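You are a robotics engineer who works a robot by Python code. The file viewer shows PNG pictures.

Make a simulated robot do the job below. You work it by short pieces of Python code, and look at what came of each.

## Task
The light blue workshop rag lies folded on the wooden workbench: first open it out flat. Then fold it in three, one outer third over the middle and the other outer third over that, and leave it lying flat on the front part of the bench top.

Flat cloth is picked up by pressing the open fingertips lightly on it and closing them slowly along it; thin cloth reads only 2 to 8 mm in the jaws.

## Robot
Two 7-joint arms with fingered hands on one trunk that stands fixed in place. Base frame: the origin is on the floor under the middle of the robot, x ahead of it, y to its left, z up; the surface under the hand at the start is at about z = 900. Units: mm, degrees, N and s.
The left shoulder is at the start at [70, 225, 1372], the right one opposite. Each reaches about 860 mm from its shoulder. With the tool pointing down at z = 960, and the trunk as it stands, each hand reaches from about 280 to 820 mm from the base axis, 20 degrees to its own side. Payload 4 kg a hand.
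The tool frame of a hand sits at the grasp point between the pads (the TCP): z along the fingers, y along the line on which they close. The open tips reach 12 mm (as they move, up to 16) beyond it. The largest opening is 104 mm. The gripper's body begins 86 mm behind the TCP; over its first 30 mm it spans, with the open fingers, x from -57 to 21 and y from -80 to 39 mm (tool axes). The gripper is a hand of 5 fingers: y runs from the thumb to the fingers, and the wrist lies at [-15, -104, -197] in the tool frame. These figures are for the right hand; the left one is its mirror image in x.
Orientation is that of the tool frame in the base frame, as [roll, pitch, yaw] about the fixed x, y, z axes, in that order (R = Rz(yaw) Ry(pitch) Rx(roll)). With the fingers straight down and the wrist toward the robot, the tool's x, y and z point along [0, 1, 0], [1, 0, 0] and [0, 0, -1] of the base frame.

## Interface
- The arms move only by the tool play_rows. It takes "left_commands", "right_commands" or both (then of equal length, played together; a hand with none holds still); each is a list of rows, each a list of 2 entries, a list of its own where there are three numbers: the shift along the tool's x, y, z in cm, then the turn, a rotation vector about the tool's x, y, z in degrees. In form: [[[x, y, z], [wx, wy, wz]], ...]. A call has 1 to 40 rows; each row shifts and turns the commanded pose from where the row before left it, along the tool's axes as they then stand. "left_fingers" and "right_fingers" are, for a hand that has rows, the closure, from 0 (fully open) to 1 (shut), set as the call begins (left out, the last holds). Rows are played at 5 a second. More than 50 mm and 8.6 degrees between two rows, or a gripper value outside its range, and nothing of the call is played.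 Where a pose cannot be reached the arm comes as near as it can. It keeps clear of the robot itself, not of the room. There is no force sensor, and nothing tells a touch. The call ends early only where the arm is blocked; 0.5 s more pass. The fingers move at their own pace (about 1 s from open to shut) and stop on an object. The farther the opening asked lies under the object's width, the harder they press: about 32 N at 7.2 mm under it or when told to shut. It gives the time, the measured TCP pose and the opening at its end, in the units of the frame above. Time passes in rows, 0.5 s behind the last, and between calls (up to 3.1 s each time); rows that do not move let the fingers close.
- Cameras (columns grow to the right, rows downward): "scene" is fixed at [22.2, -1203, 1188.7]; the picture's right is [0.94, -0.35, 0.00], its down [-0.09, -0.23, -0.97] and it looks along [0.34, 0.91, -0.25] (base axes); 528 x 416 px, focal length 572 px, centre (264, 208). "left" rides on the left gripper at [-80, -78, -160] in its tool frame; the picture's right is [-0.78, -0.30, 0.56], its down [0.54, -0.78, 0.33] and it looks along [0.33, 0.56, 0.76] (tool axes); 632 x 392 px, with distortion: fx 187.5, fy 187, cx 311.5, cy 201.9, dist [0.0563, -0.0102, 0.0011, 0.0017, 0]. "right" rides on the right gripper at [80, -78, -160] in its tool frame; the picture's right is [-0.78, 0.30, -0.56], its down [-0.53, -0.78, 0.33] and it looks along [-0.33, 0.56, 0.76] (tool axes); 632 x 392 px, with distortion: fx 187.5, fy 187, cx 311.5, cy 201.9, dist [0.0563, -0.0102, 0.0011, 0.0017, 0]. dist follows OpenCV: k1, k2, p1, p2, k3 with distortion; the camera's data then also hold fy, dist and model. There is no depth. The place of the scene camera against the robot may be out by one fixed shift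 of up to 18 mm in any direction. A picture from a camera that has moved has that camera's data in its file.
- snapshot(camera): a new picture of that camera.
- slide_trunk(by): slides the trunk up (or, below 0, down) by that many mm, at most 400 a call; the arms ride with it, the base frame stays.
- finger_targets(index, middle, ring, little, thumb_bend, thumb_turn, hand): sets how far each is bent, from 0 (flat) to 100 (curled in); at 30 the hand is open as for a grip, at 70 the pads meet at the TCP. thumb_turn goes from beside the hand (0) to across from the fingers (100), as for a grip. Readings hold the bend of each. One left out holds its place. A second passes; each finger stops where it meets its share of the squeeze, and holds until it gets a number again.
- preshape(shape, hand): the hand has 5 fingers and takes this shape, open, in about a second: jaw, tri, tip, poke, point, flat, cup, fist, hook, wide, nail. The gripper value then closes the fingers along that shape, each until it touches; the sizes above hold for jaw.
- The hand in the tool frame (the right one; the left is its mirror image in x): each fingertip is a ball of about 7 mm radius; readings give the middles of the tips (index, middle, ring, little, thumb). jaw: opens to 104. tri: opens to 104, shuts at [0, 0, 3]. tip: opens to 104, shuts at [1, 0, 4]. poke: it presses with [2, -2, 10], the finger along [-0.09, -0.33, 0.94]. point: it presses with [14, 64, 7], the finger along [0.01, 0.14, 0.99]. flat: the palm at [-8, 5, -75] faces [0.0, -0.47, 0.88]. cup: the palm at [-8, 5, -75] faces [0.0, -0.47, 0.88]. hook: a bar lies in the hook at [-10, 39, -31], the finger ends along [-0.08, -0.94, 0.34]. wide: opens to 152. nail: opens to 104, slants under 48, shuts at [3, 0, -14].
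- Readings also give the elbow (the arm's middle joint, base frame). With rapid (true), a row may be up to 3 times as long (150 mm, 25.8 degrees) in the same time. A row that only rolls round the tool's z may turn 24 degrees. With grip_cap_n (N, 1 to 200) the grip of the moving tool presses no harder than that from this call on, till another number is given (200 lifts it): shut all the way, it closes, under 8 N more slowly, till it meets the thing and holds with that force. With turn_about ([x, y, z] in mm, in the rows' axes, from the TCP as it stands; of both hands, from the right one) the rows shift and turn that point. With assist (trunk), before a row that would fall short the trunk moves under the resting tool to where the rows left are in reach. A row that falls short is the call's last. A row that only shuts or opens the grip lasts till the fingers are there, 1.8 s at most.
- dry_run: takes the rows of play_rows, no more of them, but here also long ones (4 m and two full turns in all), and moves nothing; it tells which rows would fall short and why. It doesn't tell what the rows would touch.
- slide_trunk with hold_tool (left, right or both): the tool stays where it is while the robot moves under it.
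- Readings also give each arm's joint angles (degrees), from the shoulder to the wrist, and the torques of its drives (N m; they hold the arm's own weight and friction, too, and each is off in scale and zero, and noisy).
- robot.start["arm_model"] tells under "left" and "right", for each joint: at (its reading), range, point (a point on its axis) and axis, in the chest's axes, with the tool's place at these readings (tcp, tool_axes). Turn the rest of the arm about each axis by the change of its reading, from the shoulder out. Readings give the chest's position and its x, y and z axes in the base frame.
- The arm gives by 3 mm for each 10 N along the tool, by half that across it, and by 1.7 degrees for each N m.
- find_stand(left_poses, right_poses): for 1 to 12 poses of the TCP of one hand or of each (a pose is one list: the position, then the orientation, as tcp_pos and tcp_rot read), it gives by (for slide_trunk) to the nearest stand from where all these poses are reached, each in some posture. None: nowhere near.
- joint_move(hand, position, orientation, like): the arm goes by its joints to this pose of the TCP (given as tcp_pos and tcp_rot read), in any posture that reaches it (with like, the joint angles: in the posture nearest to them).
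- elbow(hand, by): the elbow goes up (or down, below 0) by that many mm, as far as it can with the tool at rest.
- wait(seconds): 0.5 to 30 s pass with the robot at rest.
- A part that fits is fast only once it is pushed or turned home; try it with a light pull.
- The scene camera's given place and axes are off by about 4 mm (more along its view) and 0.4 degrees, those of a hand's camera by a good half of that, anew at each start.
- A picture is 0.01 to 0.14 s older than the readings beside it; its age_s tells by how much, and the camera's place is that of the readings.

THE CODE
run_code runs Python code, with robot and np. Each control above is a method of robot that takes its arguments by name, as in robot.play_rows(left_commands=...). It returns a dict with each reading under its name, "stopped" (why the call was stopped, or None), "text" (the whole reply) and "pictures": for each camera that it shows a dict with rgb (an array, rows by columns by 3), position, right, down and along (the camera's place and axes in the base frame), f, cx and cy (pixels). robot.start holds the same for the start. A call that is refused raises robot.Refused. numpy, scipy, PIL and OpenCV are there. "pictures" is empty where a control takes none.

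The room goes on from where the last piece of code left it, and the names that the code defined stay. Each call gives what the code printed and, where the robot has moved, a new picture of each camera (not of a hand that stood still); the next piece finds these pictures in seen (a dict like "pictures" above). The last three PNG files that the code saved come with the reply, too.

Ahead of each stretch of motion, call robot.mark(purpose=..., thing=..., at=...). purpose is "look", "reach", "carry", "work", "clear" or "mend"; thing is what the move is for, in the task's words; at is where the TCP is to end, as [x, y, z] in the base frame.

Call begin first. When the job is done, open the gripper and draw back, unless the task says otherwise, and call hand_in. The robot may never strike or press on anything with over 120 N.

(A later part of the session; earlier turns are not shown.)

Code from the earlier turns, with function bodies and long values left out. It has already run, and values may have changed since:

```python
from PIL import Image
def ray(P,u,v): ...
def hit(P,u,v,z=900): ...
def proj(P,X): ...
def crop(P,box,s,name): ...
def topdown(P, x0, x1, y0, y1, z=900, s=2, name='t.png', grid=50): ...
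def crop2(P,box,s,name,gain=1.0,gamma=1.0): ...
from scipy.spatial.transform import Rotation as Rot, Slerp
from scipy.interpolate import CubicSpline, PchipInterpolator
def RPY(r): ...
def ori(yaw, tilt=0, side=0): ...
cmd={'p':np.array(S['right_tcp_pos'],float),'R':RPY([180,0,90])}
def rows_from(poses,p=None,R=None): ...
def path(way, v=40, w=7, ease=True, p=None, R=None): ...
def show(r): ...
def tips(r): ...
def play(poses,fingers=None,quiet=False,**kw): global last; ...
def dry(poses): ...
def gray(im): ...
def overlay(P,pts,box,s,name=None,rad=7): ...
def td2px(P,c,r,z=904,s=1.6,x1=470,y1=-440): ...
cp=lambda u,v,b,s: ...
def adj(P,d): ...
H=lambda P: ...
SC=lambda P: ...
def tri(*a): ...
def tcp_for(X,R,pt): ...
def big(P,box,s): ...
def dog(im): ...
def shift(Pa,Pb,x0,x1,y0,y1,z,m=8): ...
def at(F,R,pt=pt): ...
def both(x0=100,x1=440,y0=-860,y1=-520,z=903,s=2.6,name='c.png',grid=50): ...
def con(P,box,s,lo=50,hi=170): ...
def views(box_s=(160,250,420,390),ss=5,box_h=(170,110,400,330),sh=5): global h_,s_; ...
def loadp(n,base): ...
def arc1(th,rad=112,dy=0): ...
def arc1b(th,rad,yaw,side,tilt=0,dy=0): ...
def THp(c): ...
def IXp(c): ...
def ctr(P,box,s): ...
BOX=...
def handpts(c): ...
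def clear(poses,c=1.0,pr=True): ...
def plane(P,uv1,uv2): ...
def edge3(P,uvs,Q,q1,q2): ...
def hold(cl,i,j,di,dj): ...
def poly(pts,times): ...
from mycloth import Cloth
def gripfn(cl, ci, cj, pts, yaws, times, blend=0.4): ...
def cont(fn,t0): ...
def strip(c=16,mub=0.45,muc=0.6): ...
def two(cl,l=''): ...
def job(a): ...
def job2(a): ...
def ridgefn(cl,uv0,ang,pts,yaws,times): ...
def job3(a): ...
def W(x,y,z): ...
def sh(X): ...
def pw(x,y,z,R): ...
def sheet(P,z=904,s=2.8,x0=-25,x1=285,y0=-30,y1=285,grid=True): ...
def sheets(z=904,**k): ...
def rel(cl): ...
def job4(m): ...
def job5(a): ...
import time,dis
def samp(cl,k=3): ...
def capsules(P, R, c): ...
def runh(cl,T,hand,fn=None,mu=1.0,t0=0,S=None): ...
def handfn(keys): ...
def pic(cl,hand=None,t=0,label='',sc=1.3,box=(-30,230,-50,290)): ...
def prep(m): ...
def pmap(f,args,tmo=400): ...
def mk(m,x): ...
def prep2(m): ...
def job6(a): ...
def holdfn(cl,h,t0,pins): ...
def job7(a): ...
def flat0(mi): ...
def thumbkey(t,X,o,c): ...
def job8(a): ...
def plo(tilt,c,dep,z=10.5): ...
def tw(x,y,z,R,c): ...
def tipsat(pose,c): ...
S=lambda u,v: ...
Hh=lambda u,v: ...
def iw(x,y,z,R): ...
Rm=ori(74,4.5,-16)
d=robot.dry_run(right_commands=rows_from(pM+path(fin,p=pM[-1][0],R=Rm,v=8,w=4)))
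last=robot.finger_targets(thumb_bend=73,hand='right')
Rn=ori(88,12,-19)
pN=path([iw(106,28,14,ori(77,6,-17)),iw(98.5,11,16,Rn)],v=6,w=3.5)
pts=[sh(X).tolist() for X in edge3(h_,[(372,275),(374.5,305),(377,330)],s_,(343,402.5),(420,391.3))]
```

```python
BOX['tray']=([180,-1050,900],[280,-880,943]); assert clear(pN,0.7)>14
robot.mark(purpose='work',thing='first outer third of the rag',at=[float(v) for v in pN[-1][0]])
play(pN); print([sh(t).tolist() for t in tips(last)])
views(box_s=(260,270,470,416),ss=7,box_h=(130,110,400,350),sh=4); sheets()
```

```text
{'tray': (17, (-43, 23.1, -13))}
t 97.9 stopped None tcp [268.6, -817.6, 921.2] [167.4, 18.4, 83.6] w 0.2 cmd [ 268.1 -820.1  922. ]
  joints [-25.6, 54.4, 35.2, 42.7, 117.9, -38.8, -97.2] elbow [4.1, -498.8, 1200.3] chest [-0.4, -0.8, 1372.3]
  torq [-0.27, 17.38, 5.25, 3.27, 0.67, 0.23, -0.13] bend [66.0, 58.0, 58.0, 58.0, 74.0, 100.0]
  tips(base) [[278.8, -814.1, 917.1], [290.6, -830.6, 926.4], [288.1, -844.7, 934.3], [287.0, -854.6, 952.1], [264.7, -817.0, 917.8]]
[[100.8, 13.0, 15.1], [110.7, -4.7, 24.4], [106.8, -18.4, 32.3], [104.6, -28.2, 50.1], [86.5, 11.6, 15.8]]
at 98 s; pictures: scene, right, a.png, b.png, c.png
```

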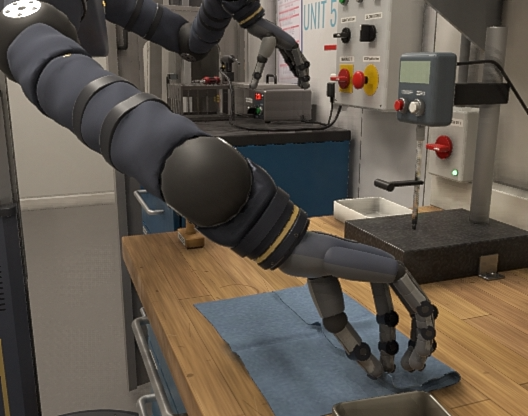

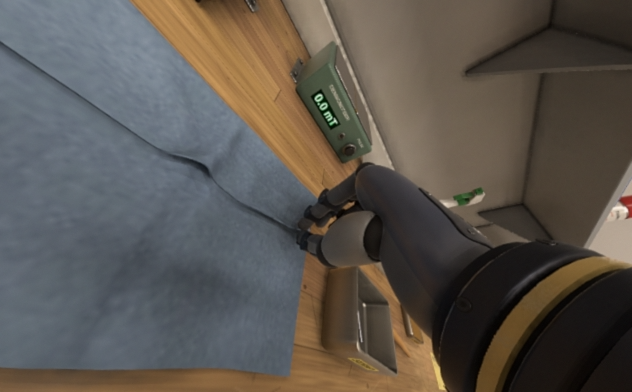

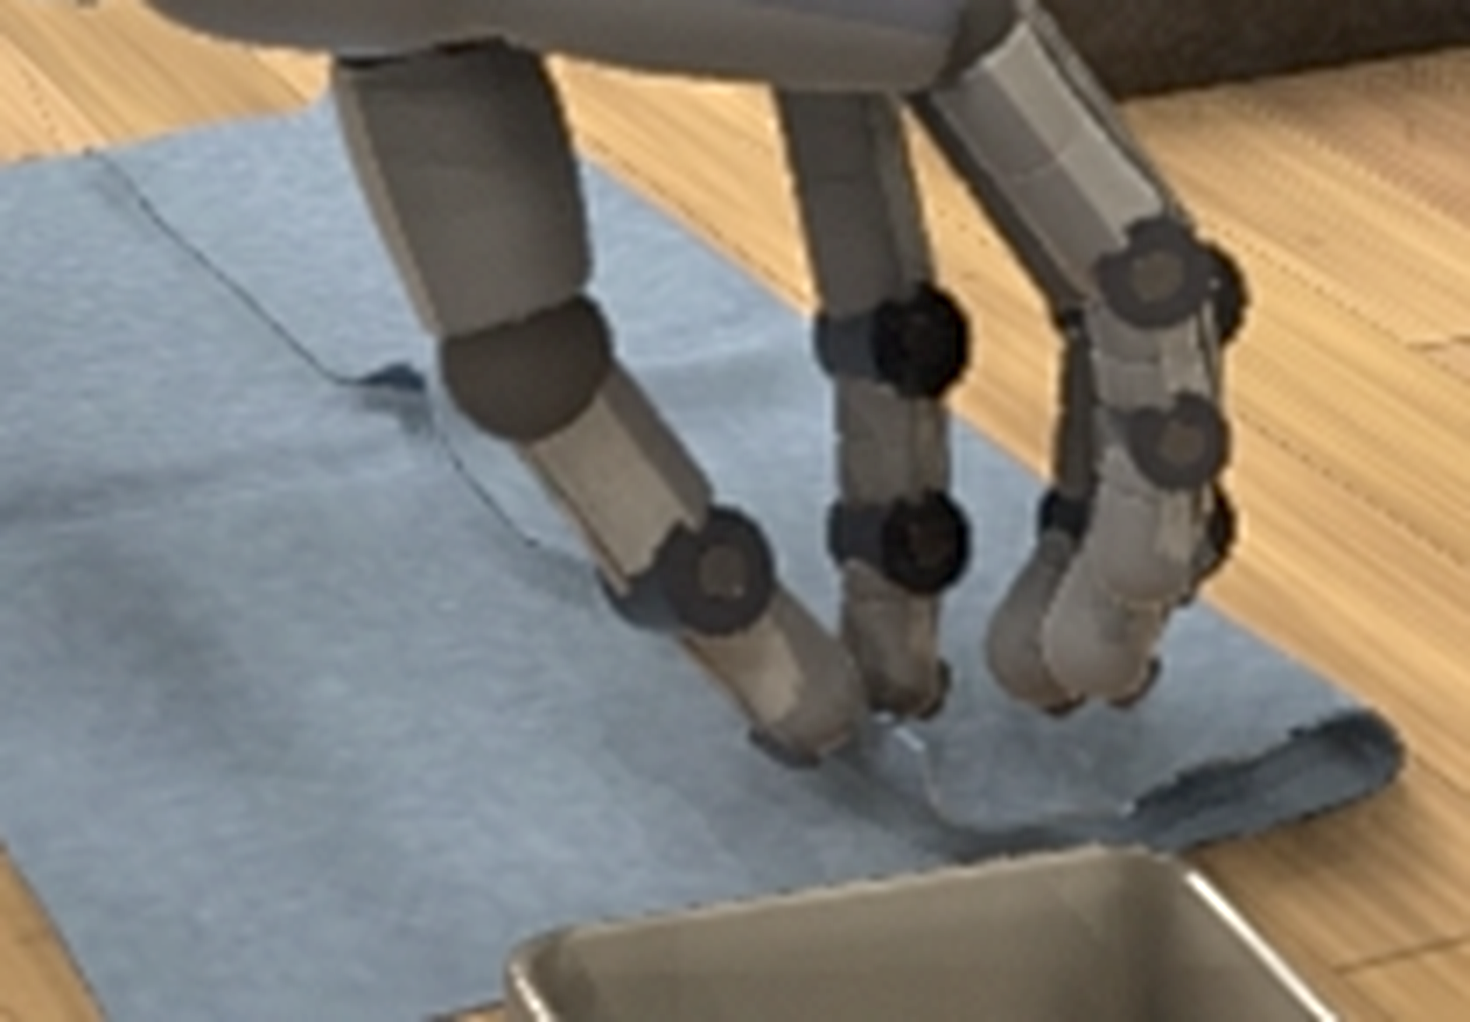

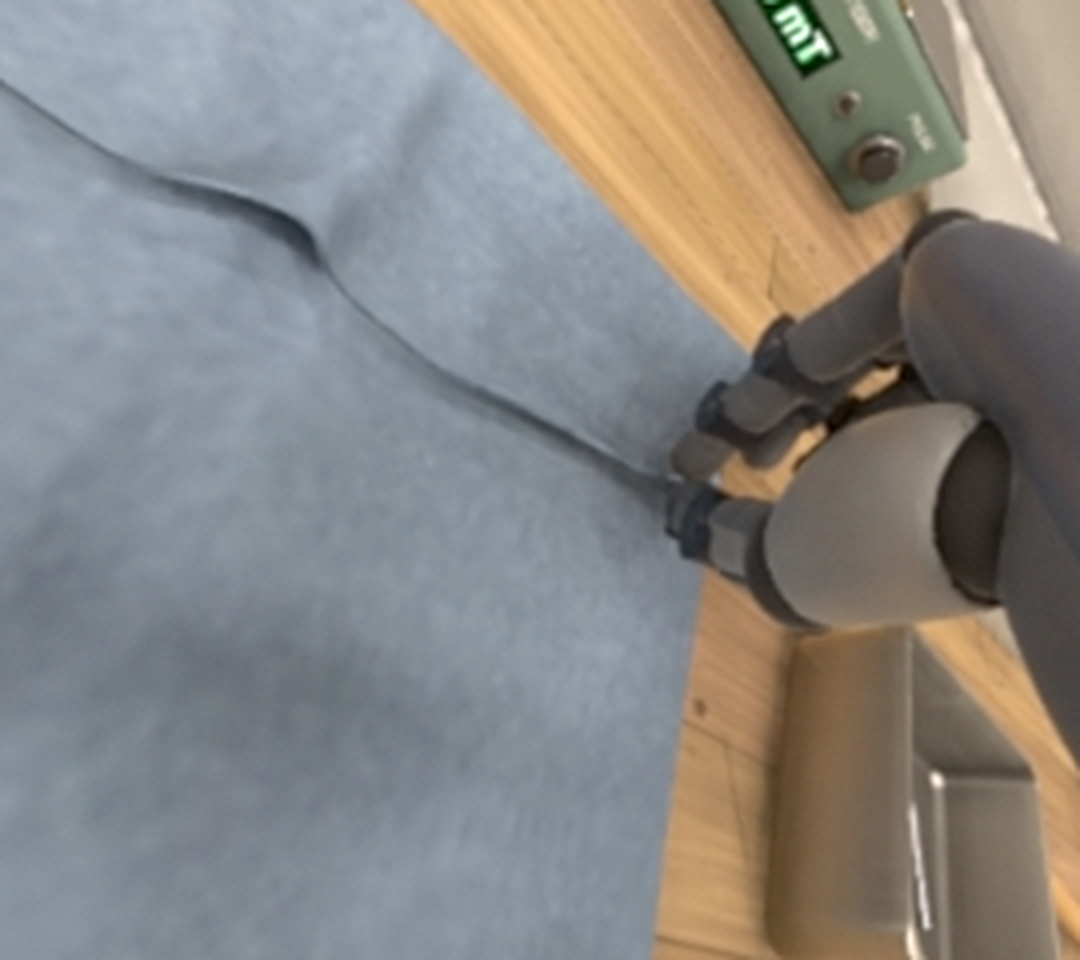

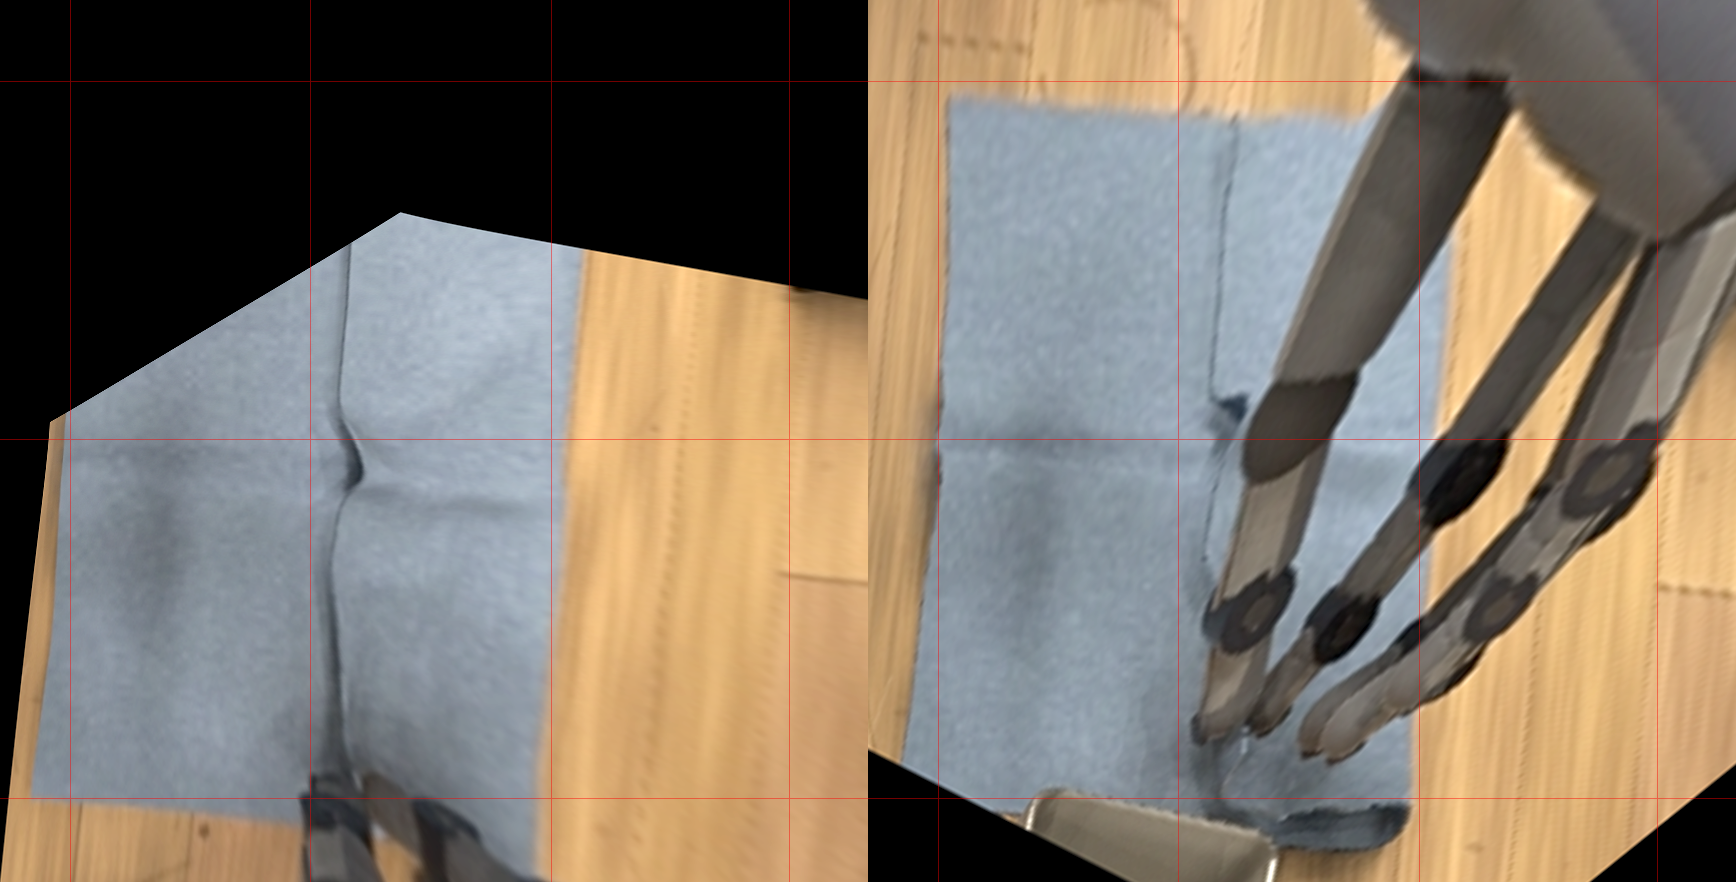

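```python
def folded(m):
    cl=Cloth(21,21,c=m[0],mub=m[1],muc=m[2]); u=cl.uv[:,0]; r=6.; u1=180-np.pi*r/2
    a=np.clip((u-u1)/r,0,np.pi); x=np.where(u<u1,u,u1+r*np.sin(a)-np.maximum(0,u-u1-np.pi*r)); z=cl.th/2+r*(1-np.cos(a))
    cl.x=np.c_[x,cl.uv[:,1],z]; cl.run(0.8,damp=15); return cl.x
MS=[(15,0.25,0.9),(17,0.3,0.7),(13.5,0.3,0.9)]
F0=pmap(folded,MS); print([f[[-1,420]].round().tolist() for f in F0])
def edgefn(cl,j,pts,yaws,times,tilt=None):
    cl.pin=[cl.idx(0,j),cl.idx(0,j+1),cl.idx(1,j),cl.idx(1,j+1)]; X0=cl.x[cl.pin].copy(); P0=X0.mean(0); loc=X0-P0
    ts=np.array([0,0.4]+[0.4+t for t in times]); f=PchipInterpolator(ts,np.array([P0,P0+[11,0,12]]+[[p[0],P0[1]+p[1],p[2]] for p in pts],float)); fy=PchipInterpolator(ts,np.array([0,0]+list(yaws),float))
    def fn(t):
        t=min(t,ts[-1]); R=Rot.from_euler('z',float(fy(t)),degrees=True)*Rot.from_euler('y',85*min(1,t/0.4),degrees=True)
        return f(t)+R.apply(loc)
    return fn,ts[-1]
def rel2(cl):
    k=(cl.uv[:,0]>100)&(cl.uv[:,0]<160); a=cl.uv[k]-cl.uv[k].mean(0); b=cl.x[k,:2]-cl.x[k,:2].mean(0); th=np.arctan2((a[:,0]*b[:,1]-a[:,1]*b[:,0]).sum(),(a*b).sum())
    Rm=np.array([[np.cos(th),np.sin(th)],[-np.sin(th),np.cos(th)]]); return (cl.x[:,:2]-cl.x[k,:2].mean(0))@Rm.T+cl.uv[k].mean(0),np.degrees(th)
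def score(cl):
    Y,th=rel2(cl); k=cl.uv[:,0]<66; T=np.c_[173-cl.uv[k,0],cl.uv[k,1]]; e=np.linalg.norm(Y[k]-T,axis=1)
    k2=cl.uv[:,0]>200; e2=np.linalg.norm(Y[k2]-np.c_[360-cl.uv[k2,0],cl.uv[k2,1]],axis=1)
    return dict(rms=float(np.sqrt((e**2).mean())),mx=float(e.max()),first=float(e2.max()),z=float(cl.x[:,2].max()),th=float(th),C=Y[0].round().tolist(),D=Y[20].round().tolist())
def pic2(cl,label='',sc=0.8):
    return np.array(cl.draw(box=(-20,230,-30,290),sc=sc,label=label))
def job9(a):
    mi,name,j,pts,yaws,ts,ns=a
    cl=mk(MS[mi],F0[mi]); fn,T=edgefn(cl,j,pts,yaws,ts); o=[]; t=0
    for s in (np.linspace(0.4,T,ns+1)[1:] if ns else [T]):
        cl.run(s-t,cont(fn,t)); t=s
        if ns: o.append(pic2(cl,name))
    cl.run(0.2,cont(fn,t)); cl.pin=None; cl.run(0.5); sc=score(cl)
    o.append(pic2(cl,'C%s D%s z%.0f'%(sc['C'],sc['D'],sc['z'])))
    return np.hstack(o),sc
jobs=[]
for j in (9,6,3):
    jobs.append((0,'j%d low'%j,j,[(50,0,30),(110,0,34),(158,0,22)],[0,0,0],[0.5,1.1,1.8],3))
    jobs.append((0,'j%d high'%j,j,[(45,0,60),(105,0,82),(160,0,24)],[0,0,0],[0.6,1.2,2.0],3))
    jobs.append((0,'j%d mid'%j,j,[(35,0,45),(100,0,55),(160,0,24)],[0,0,0],[0.5,1.2,2.0],3))
    jobs.append((0,'j%d over'%j,j,[(45,0,50),(120,0,60),(190,0,50),(160,0,24)],[0,0,0,0],[0.5,1.1,1.7,2.3],3))
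t=time.time(); res=pmap(job9,jobs); print(time.time()-t,[r for r in res if isinstance(r,str)])
for j_,r in zip(jobs,res): print(j_[1],{k:(round(v) if isinstance(v,float) else v) for k,v in r[1].items()})
Image.fromarray(np.vstack([np.hstack([res[i][0],res[i+1][0]]) for i in range(0,12,2)])).save('a.png')
```

```text
[[[104.0, 260.0, 3.0], [104.0, -0.0, 3.0]], [[104.0, 260.0, 3.0], [104.0, -0.0, 3.0]], [[104.0, 260.0, 3.0], [104.0, 0.0, 3.0]]]
165.48406839370728 []
j9 low {'rms': 17, 'mx': 17, 'first': 4, 'z': 5, 'th': 1, 'C': [156.0, 0.0], 'D': [156.0, 260.0]}
j9 high {'rms': 34, 'mx': 135, 'first': 6, 'z': 19, 'th': 0, 'C': [181.0, -0.0], 'D': [77.0, 165.0]}
j9 mid {'rms': 8, 'mx': 8, 'first': 4, 'z': 6, 'th': 0, 'C': [181.0, -0.0], 'D': [181.0, 260.0]}
j9 over {'rms': 22, 'mx': 30, 'first': 6, 'z': 14, 'th': 0, 'C': [143.0, 0.0], 'D': [143.0, 260.0]}
j6 low {'rms': 17, 'mx': 18, 'first': 5, 'z': 6, 'th': 6, 'C': [156.0, 0.0], 'D': [156.0, 260.0]}
j6 high {'rms': 40, 'mx': 145, 'first': 5, 'z': 25, 'th': 1, 'C': [182.0, 11.0], 'D': [48.0, 188.0]}
j6 mid {'rms': 17, 'mx': 18, 'first': 4, 'z': 5, 'th': 3, 'C': [156.0, 1.0], 'D': [155.0, 261.0]}
j6 over {'rms': 35, 'mx': 137, 'first': 6, 'z': 16, 'th': 5, 'C': [181.0, 0.0], 'D': [77.0, 162.0]}
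j3 low {'rms': 26, 'mx': 38, 'first': 5, 'z': 14, 'th': 6, 'C': [157.0, 5.0], 'D': [135.0, 265.0]}
j3 high {'rms': 34, 'mx': 47, 'first': 5, 'z': 14, 'th': 12, 'C': [156.0, 8.0], 'D': [127.0, 265.0]}
j3 mid {'rms': 26, 'mx': 39, 'first': 5, 'z': 14, 'th': 8, 'C': [158.0, 5.0], 'D': [135.0, 265.0]}
j3 over {'rms': 17, 'mx': 17, 'first': 4, 'z': 5, 'th': 13, 'C': [156.0, 1.0], 'D': [156.0, 260.0]}
at 98 s; pictures: a.png
```

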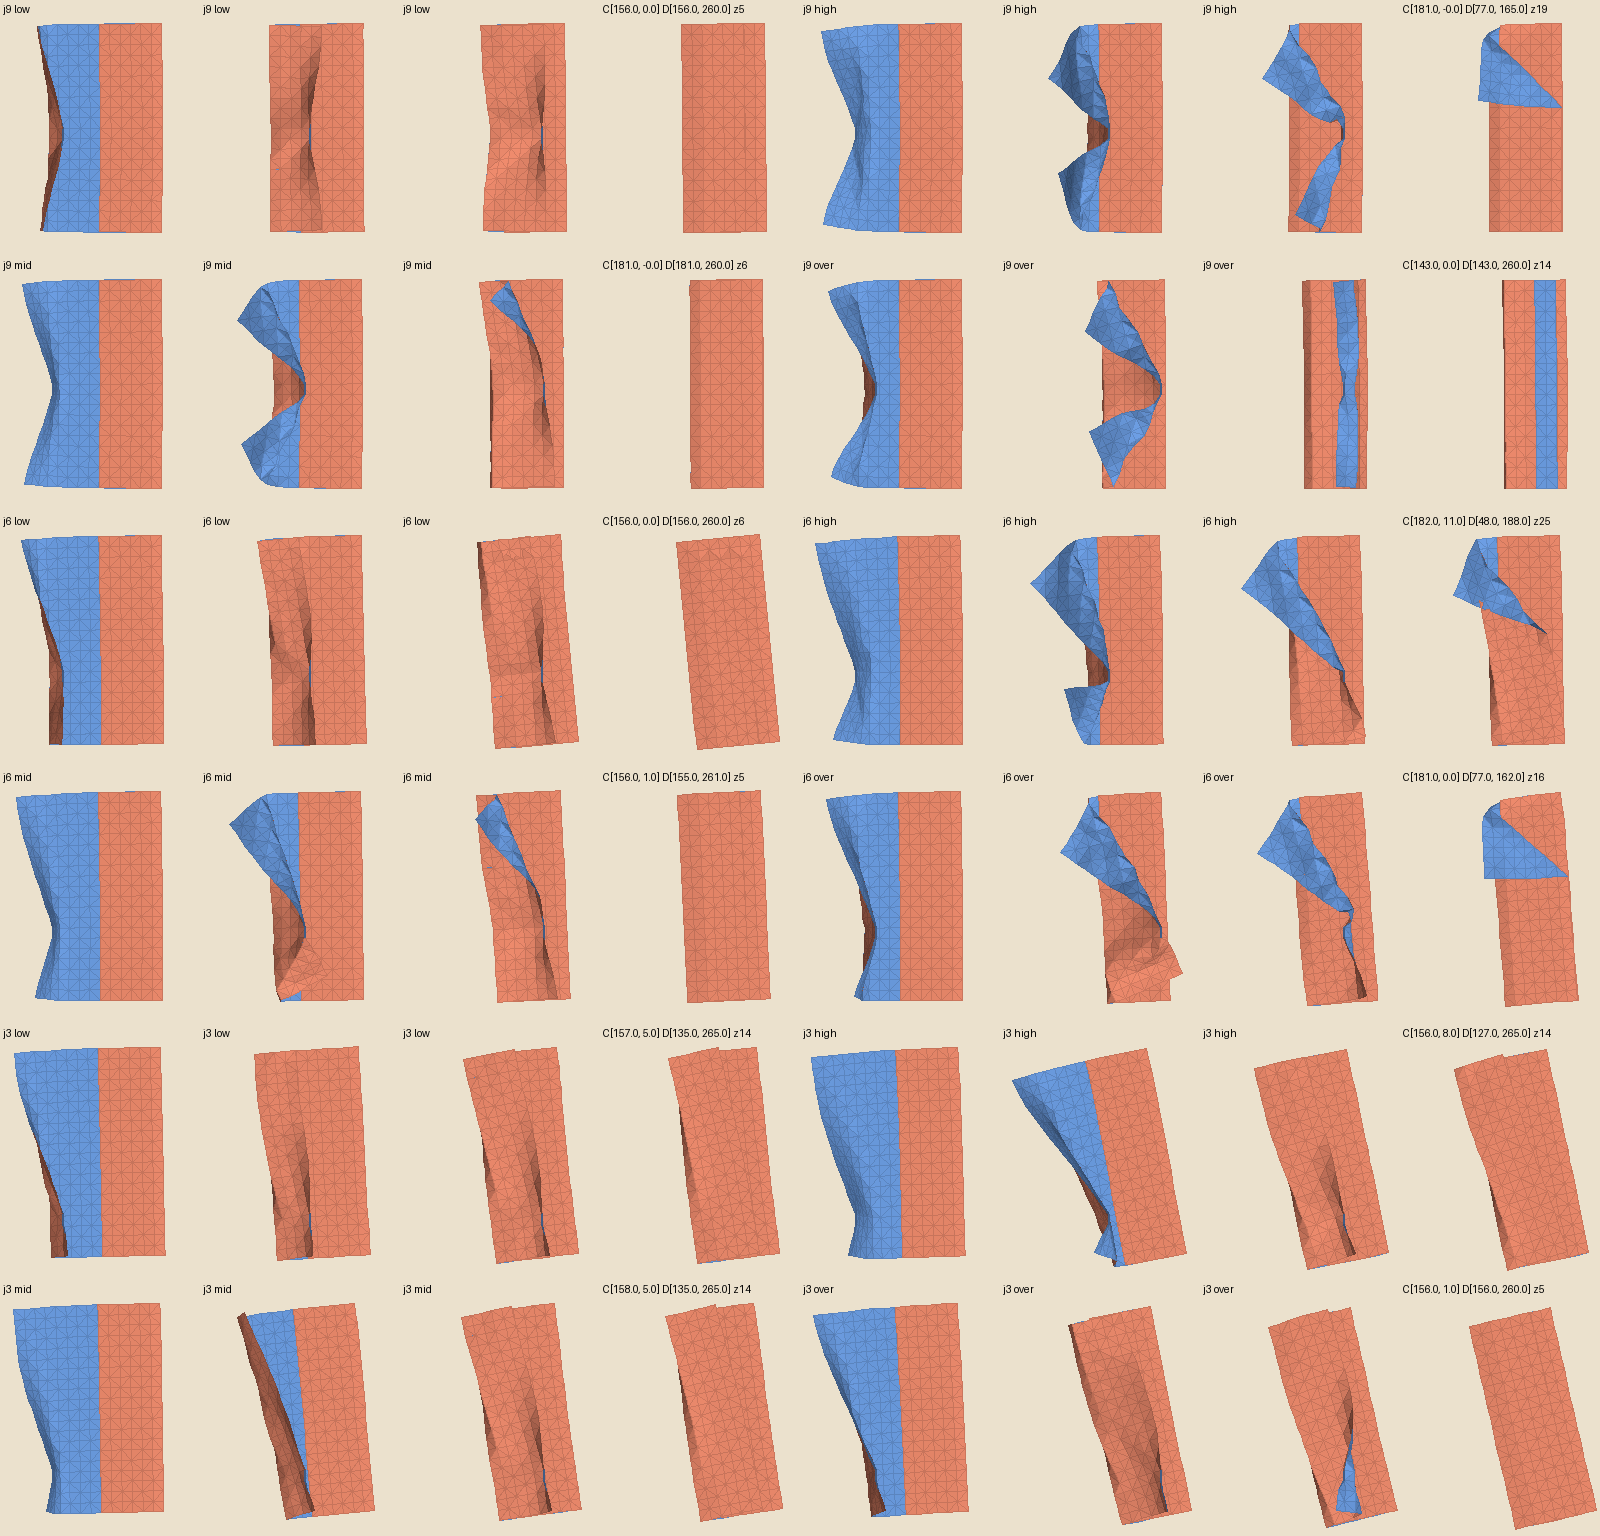

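```python
jobs=[]
for mi in (2,0):
    for z in (17,24,32):
        jobs.append((mi,'m%d z%d'%(mi,z),9,[(45,0,z-2),(80,0,z),(120,0,z+2),(162,0,22)],[0,0,0,0],[0.7,1.3,1.9,2.6],5))
t=time.time(); res=pmap(job9,jobs); print(time.time()-t,[r for r in res if isinstance(r,str)])
for j_,r in zip(jobs,res): print(j_[1],{k:(round(v) if isinstance(v,float) else v) for k,v in r[1].items()})
Image.fromarray(np.vstack([r[0] for r in res])).save('a.png')
```

```text
97.41315937042236 []
m2 z17 {'rms': 43, 'mx': 43, 'first': 4, 'z': 6, 'th': 3, 'C': [130.0, -0.0], 'D': [130.0, 260.0]}
m2 z24 {'rms': 5, 'mx': 9, 'first': 5, 'z': 14, 'th': 0, 'C': [172.0, 2.0], 'D': [165.0, 262.0]}
m2 z32 {'rms': 3, 'mx': 5, 'first': 5, 'z': 14, 'th': 0, 'C': [171.0, 1.0], 'D': [168.0, 261.0]}
m0 z17 {'rms': 54, 'mx': 70, 'first': 4, 'z': 14, 'th': 3, 'C': [103.0, -4.0], 'D': [131.0, 254.0]}
m0 z24 {'rms': 16, 'mx': 17, 'first': 4, 'z': 8, 'th': 1, 'C': [158.0, 1.0], 'D': [156.0, 260.0]}
m0 z32 {'rms': 13, 'mx': 17, 'first': 5, 'z': 13, 'th': 1, 'C': [164.0, 2.0], 'D': [156.0, 261.0]}
at 98 s; pictures: a.png
```

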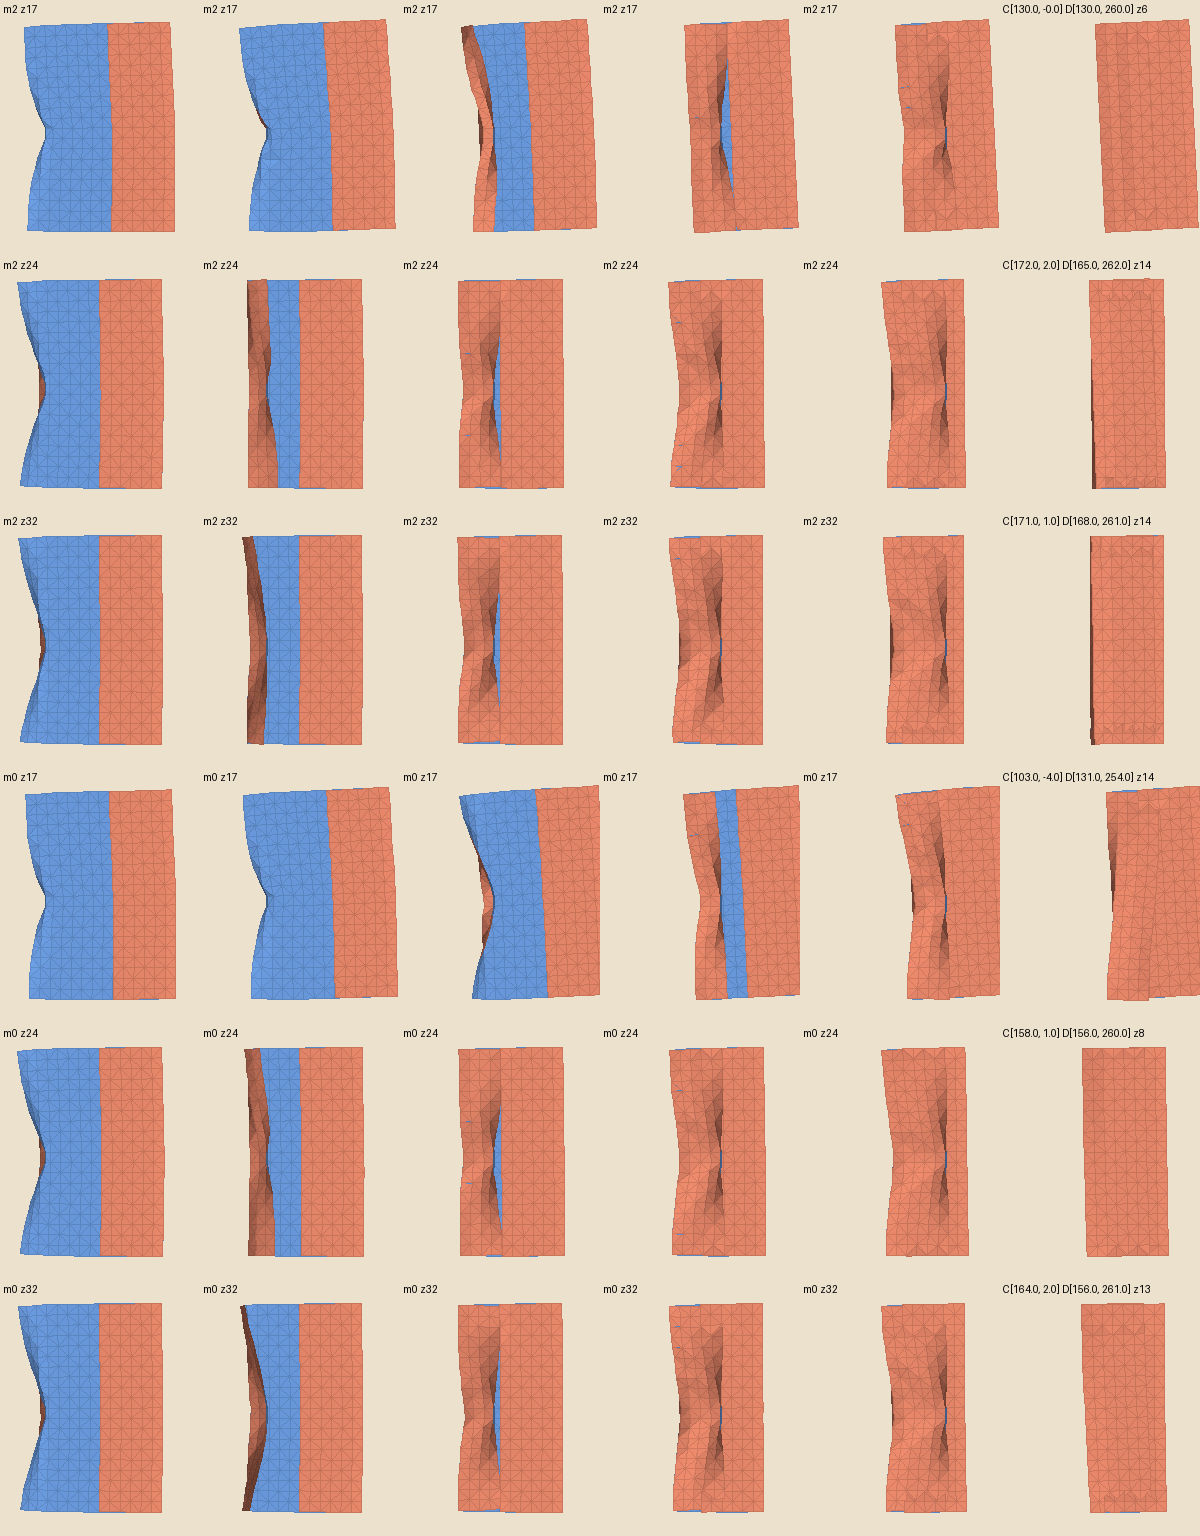

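```python
Ro=ori(89,8,-19)
pO=path([iw(95,4.5,13.5,Ro)],v=4,w=3)
d=robot.dry_run(right_commands=rows_from(pO)); print(len(pO),d['text'][:30]); assert 'every row is in reach' in d['text']; print(clear(pO,0.7),(pO[-1][0]+pO[-1][1].apply([-42.7,25,-13])).round(1)); assert clear(pO,0.7)>9
robot.mark(purpose='work',thing='first outer third of the rag',at=[float(v) for v in pO[-1][0]])
play(pO); print([sh(t).tolist() for t in tips(last)])
views(box_s=(180,260,470,416),ss=6,box_h=(130,110,400,350),sh=4); sheets()
```

```text
4 every row is in reach
right fi
{'tray': (10, (-43, 23.1, -13))}
10 [ 286.1 -863.6  949.5]
{'tray': (10, (-43, 23.1, -13))}
t 99.0 stopped None tcp [265.4, -825.6, 919.0] [171.4, 18.8, 86.1] w 0.2 cmd [ 265.7 -827.1  920. ]
  joints [-22.7, 57.3, 31.4, 38.3, 116.0, -41.0, -96.9] elbow [20.5, -509.7, 1209.8] chest [-0.2, -0.8, 1372.3]
  torq [0.77, 18.73, 4.83, 2.68, 0.69, 0.17, -0.2] bend [66.0, 58.0, 58.0, 58.0, 74.0, 100.0]
  tips(base) [[275.2, -821.9, 914.2], [288.0, -838.1, 922.7], [286.3, -852.2, 930.8], [286.6, -862.2, 948.6], [261.3, -825.1, 915.8]]
[[96.4, 5.7, 12.2], [107.3, -11.9, 20.7], [104.1, -25.7, 28.8], [103.4, -35.6, 46.6], [82.2, 3.9, 13.8]]
at 99 s; pictures: scene, right, a.png, b.png, c.png
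```

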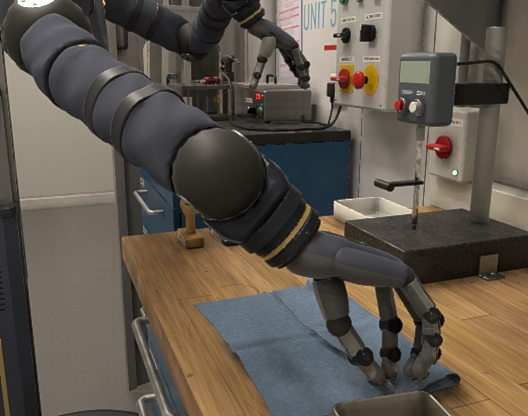

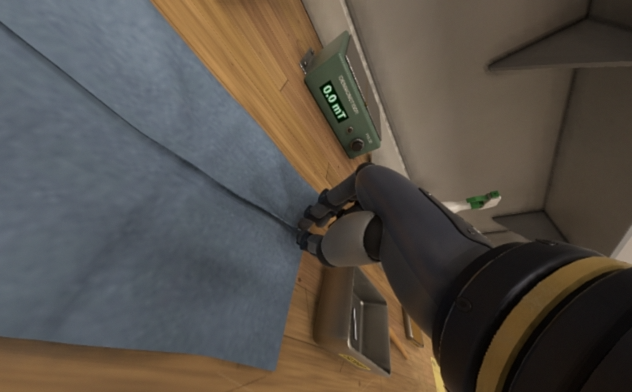

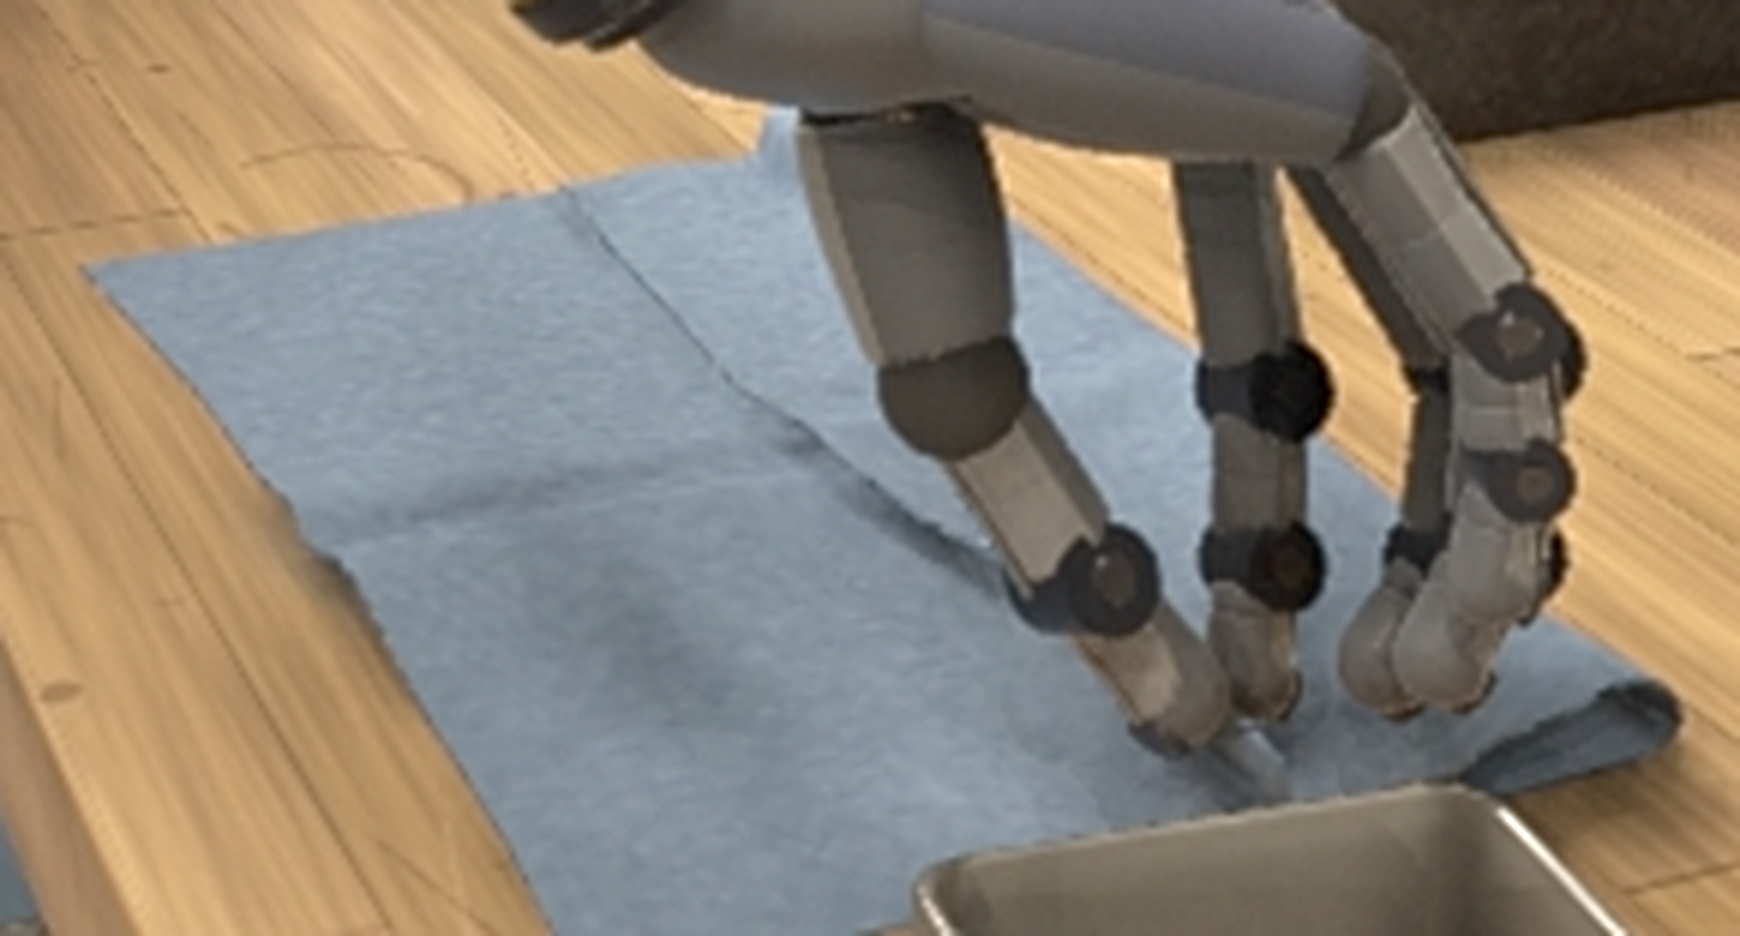

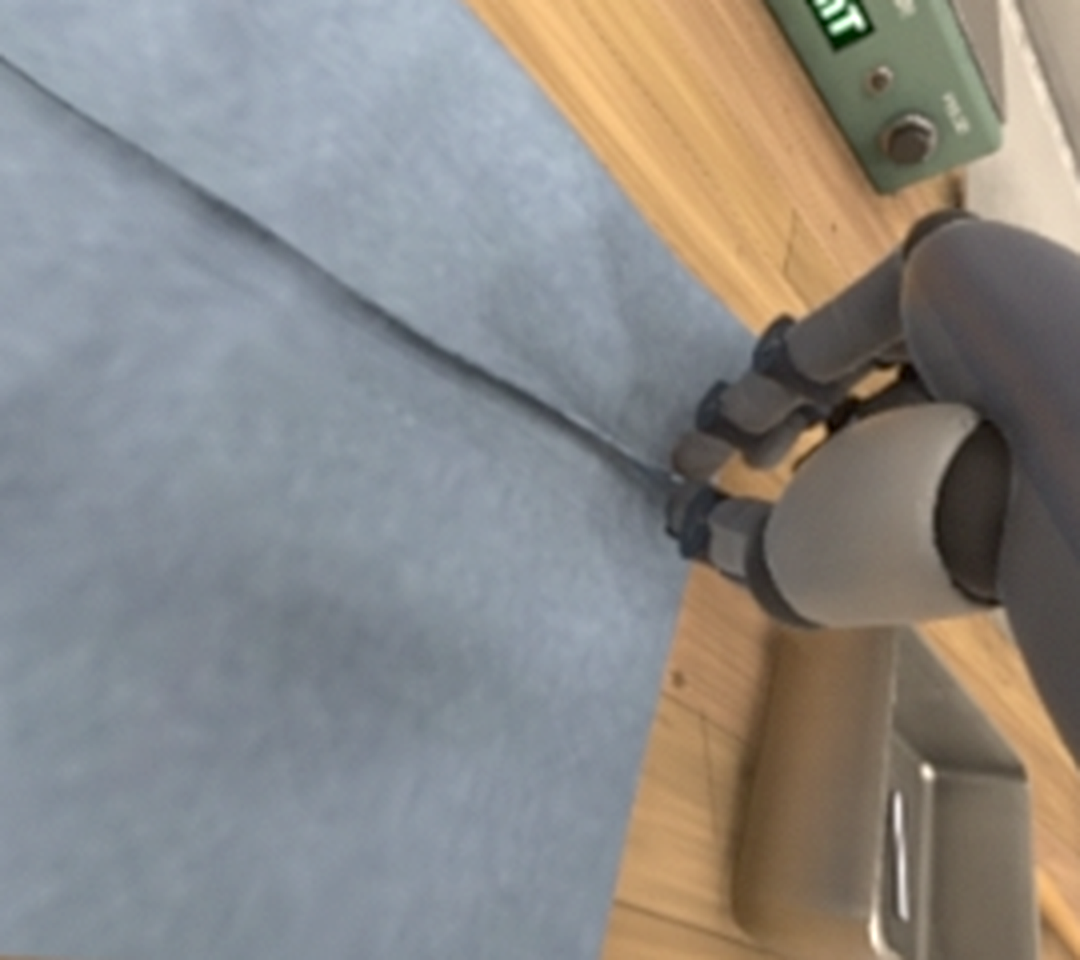

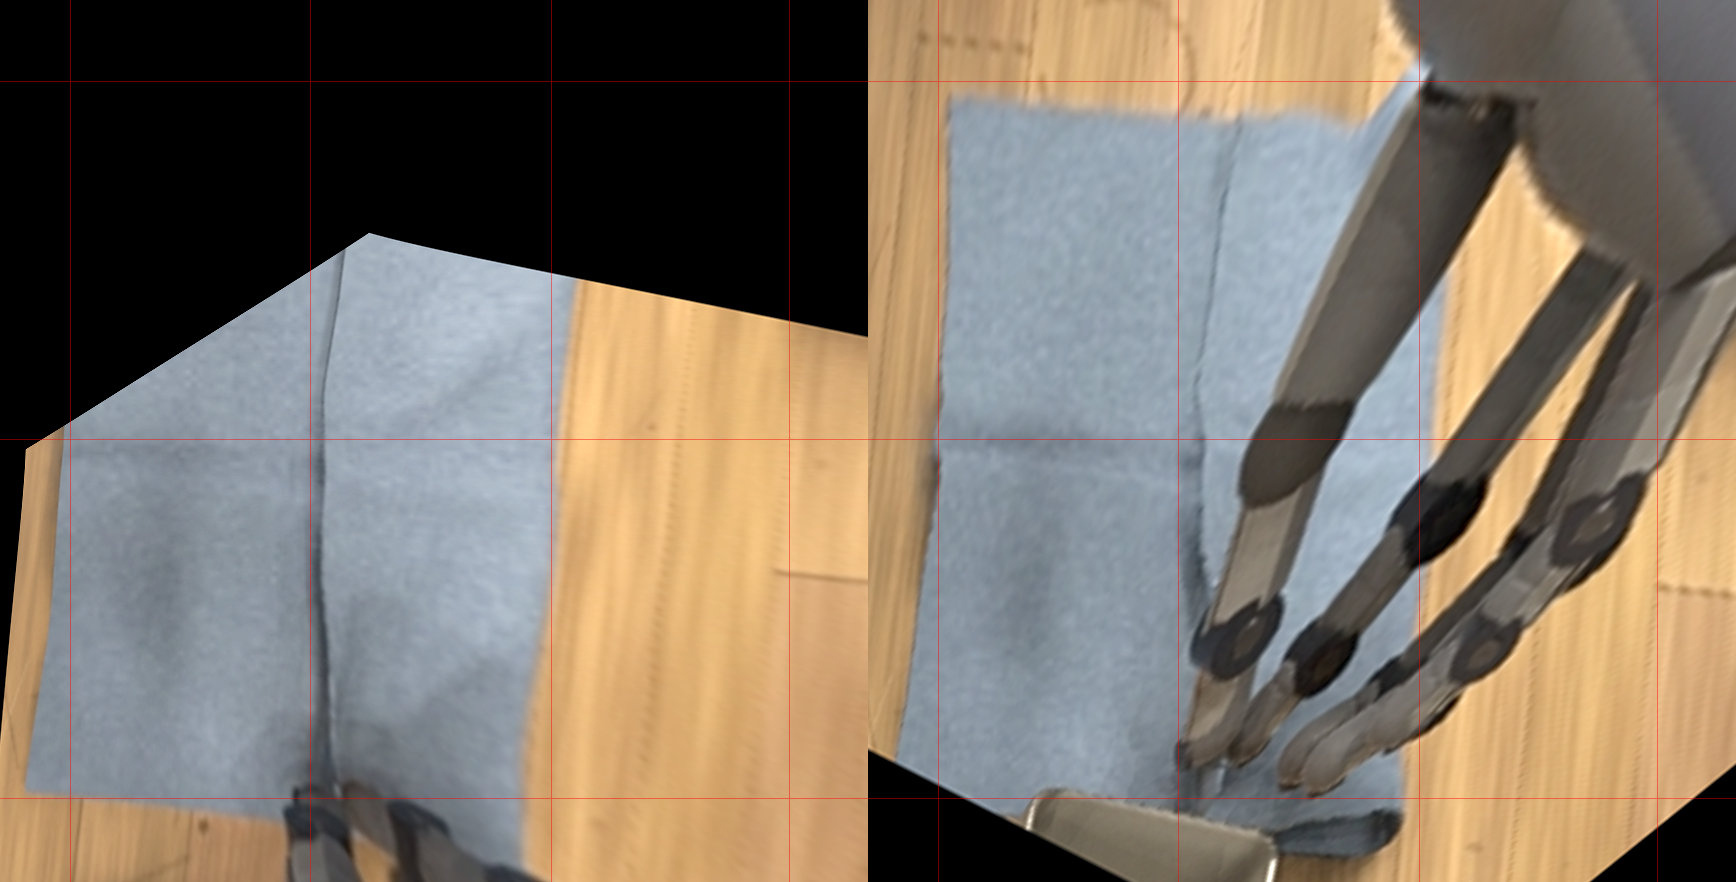

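```python
Rp=ori(92,4,-14)
pP=path([iw(88,12,24,ori(89,8,-19)),iw(52,70,38,ori(90,6,-16)),iw(23,126,23,Rp)],v=26,w=4)
d=robot.dry_run(right_commands=rows_from(pP+[iw(23,126,6,Rp)])); print(len(pP),d['text'][:30]); assert 'every row is in reach' in d['text']; assert clear(pP,0.7)>9
robot.mark(purpose='clear',thing='first outer third of the rag',at=[float(v) for v in cmd['p']])
last=robot.finger_targets(index=69,thumb_bend=53,hand='right')
robot.mark(purpose='reach',thing='middle of the front edge of the rag',at=[float(v) for v in iw(23,126,6,Rp)[0]])
play(pP); print(last['right_fingertips']); print([sh(t).tolist() for t in tips(last)])
views(box_s=(170,260,470,416),ss=6,box_h=(170,110,400,350),sh=4); sheets()
```

```text
8 every row is in reach
right fi
{'tray': (17, (-43, 23.1, -13))}
t 102.4 stopped None tcp [180.1, -713.7, 929.8] [175.9, 14.1, 90.8] w 24.4 cmd [ 181.4 -715.1  929.7]
  joints [-53.1, 40.2, 51.0, 77.3, 101.1, -40.9, -76.2] elbow [-114.7, -451.1, 1219.0] chest [-0.4, -0.8, 1372.9]
  torq [-4.0, 10.07, 6.56, 2.63, 0.55, 0.32, -0.21] bend [66.0, 58.0, 58.0, 58.0, 54.0, 100.0]
  tips(base) [[190.1, -709.1, 924.2], [203.6, -725.1, 930.8], [203.3, -739.8, 937.7], [205.5, -751.2, 954.6], [152.3, -716.1, 925.4]]
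[[5.7, 9.7, 5.1], [-11.6, 23.1, 3.5], [-27.6, 22.9, 0.4], [-42.7, 25.9, -13.0], [-0.9, -28.1, 2.8]]
[[24.1, 127.0, 22.2], [35.7, 109.7, 28.8], [33.9, 95.0, 35.7], [34.8, 83.5, 52.6], [-14.2, 124.2, 23.4]]
at 102 s; pictures: scene, right, a.png, b.png, c.png
```

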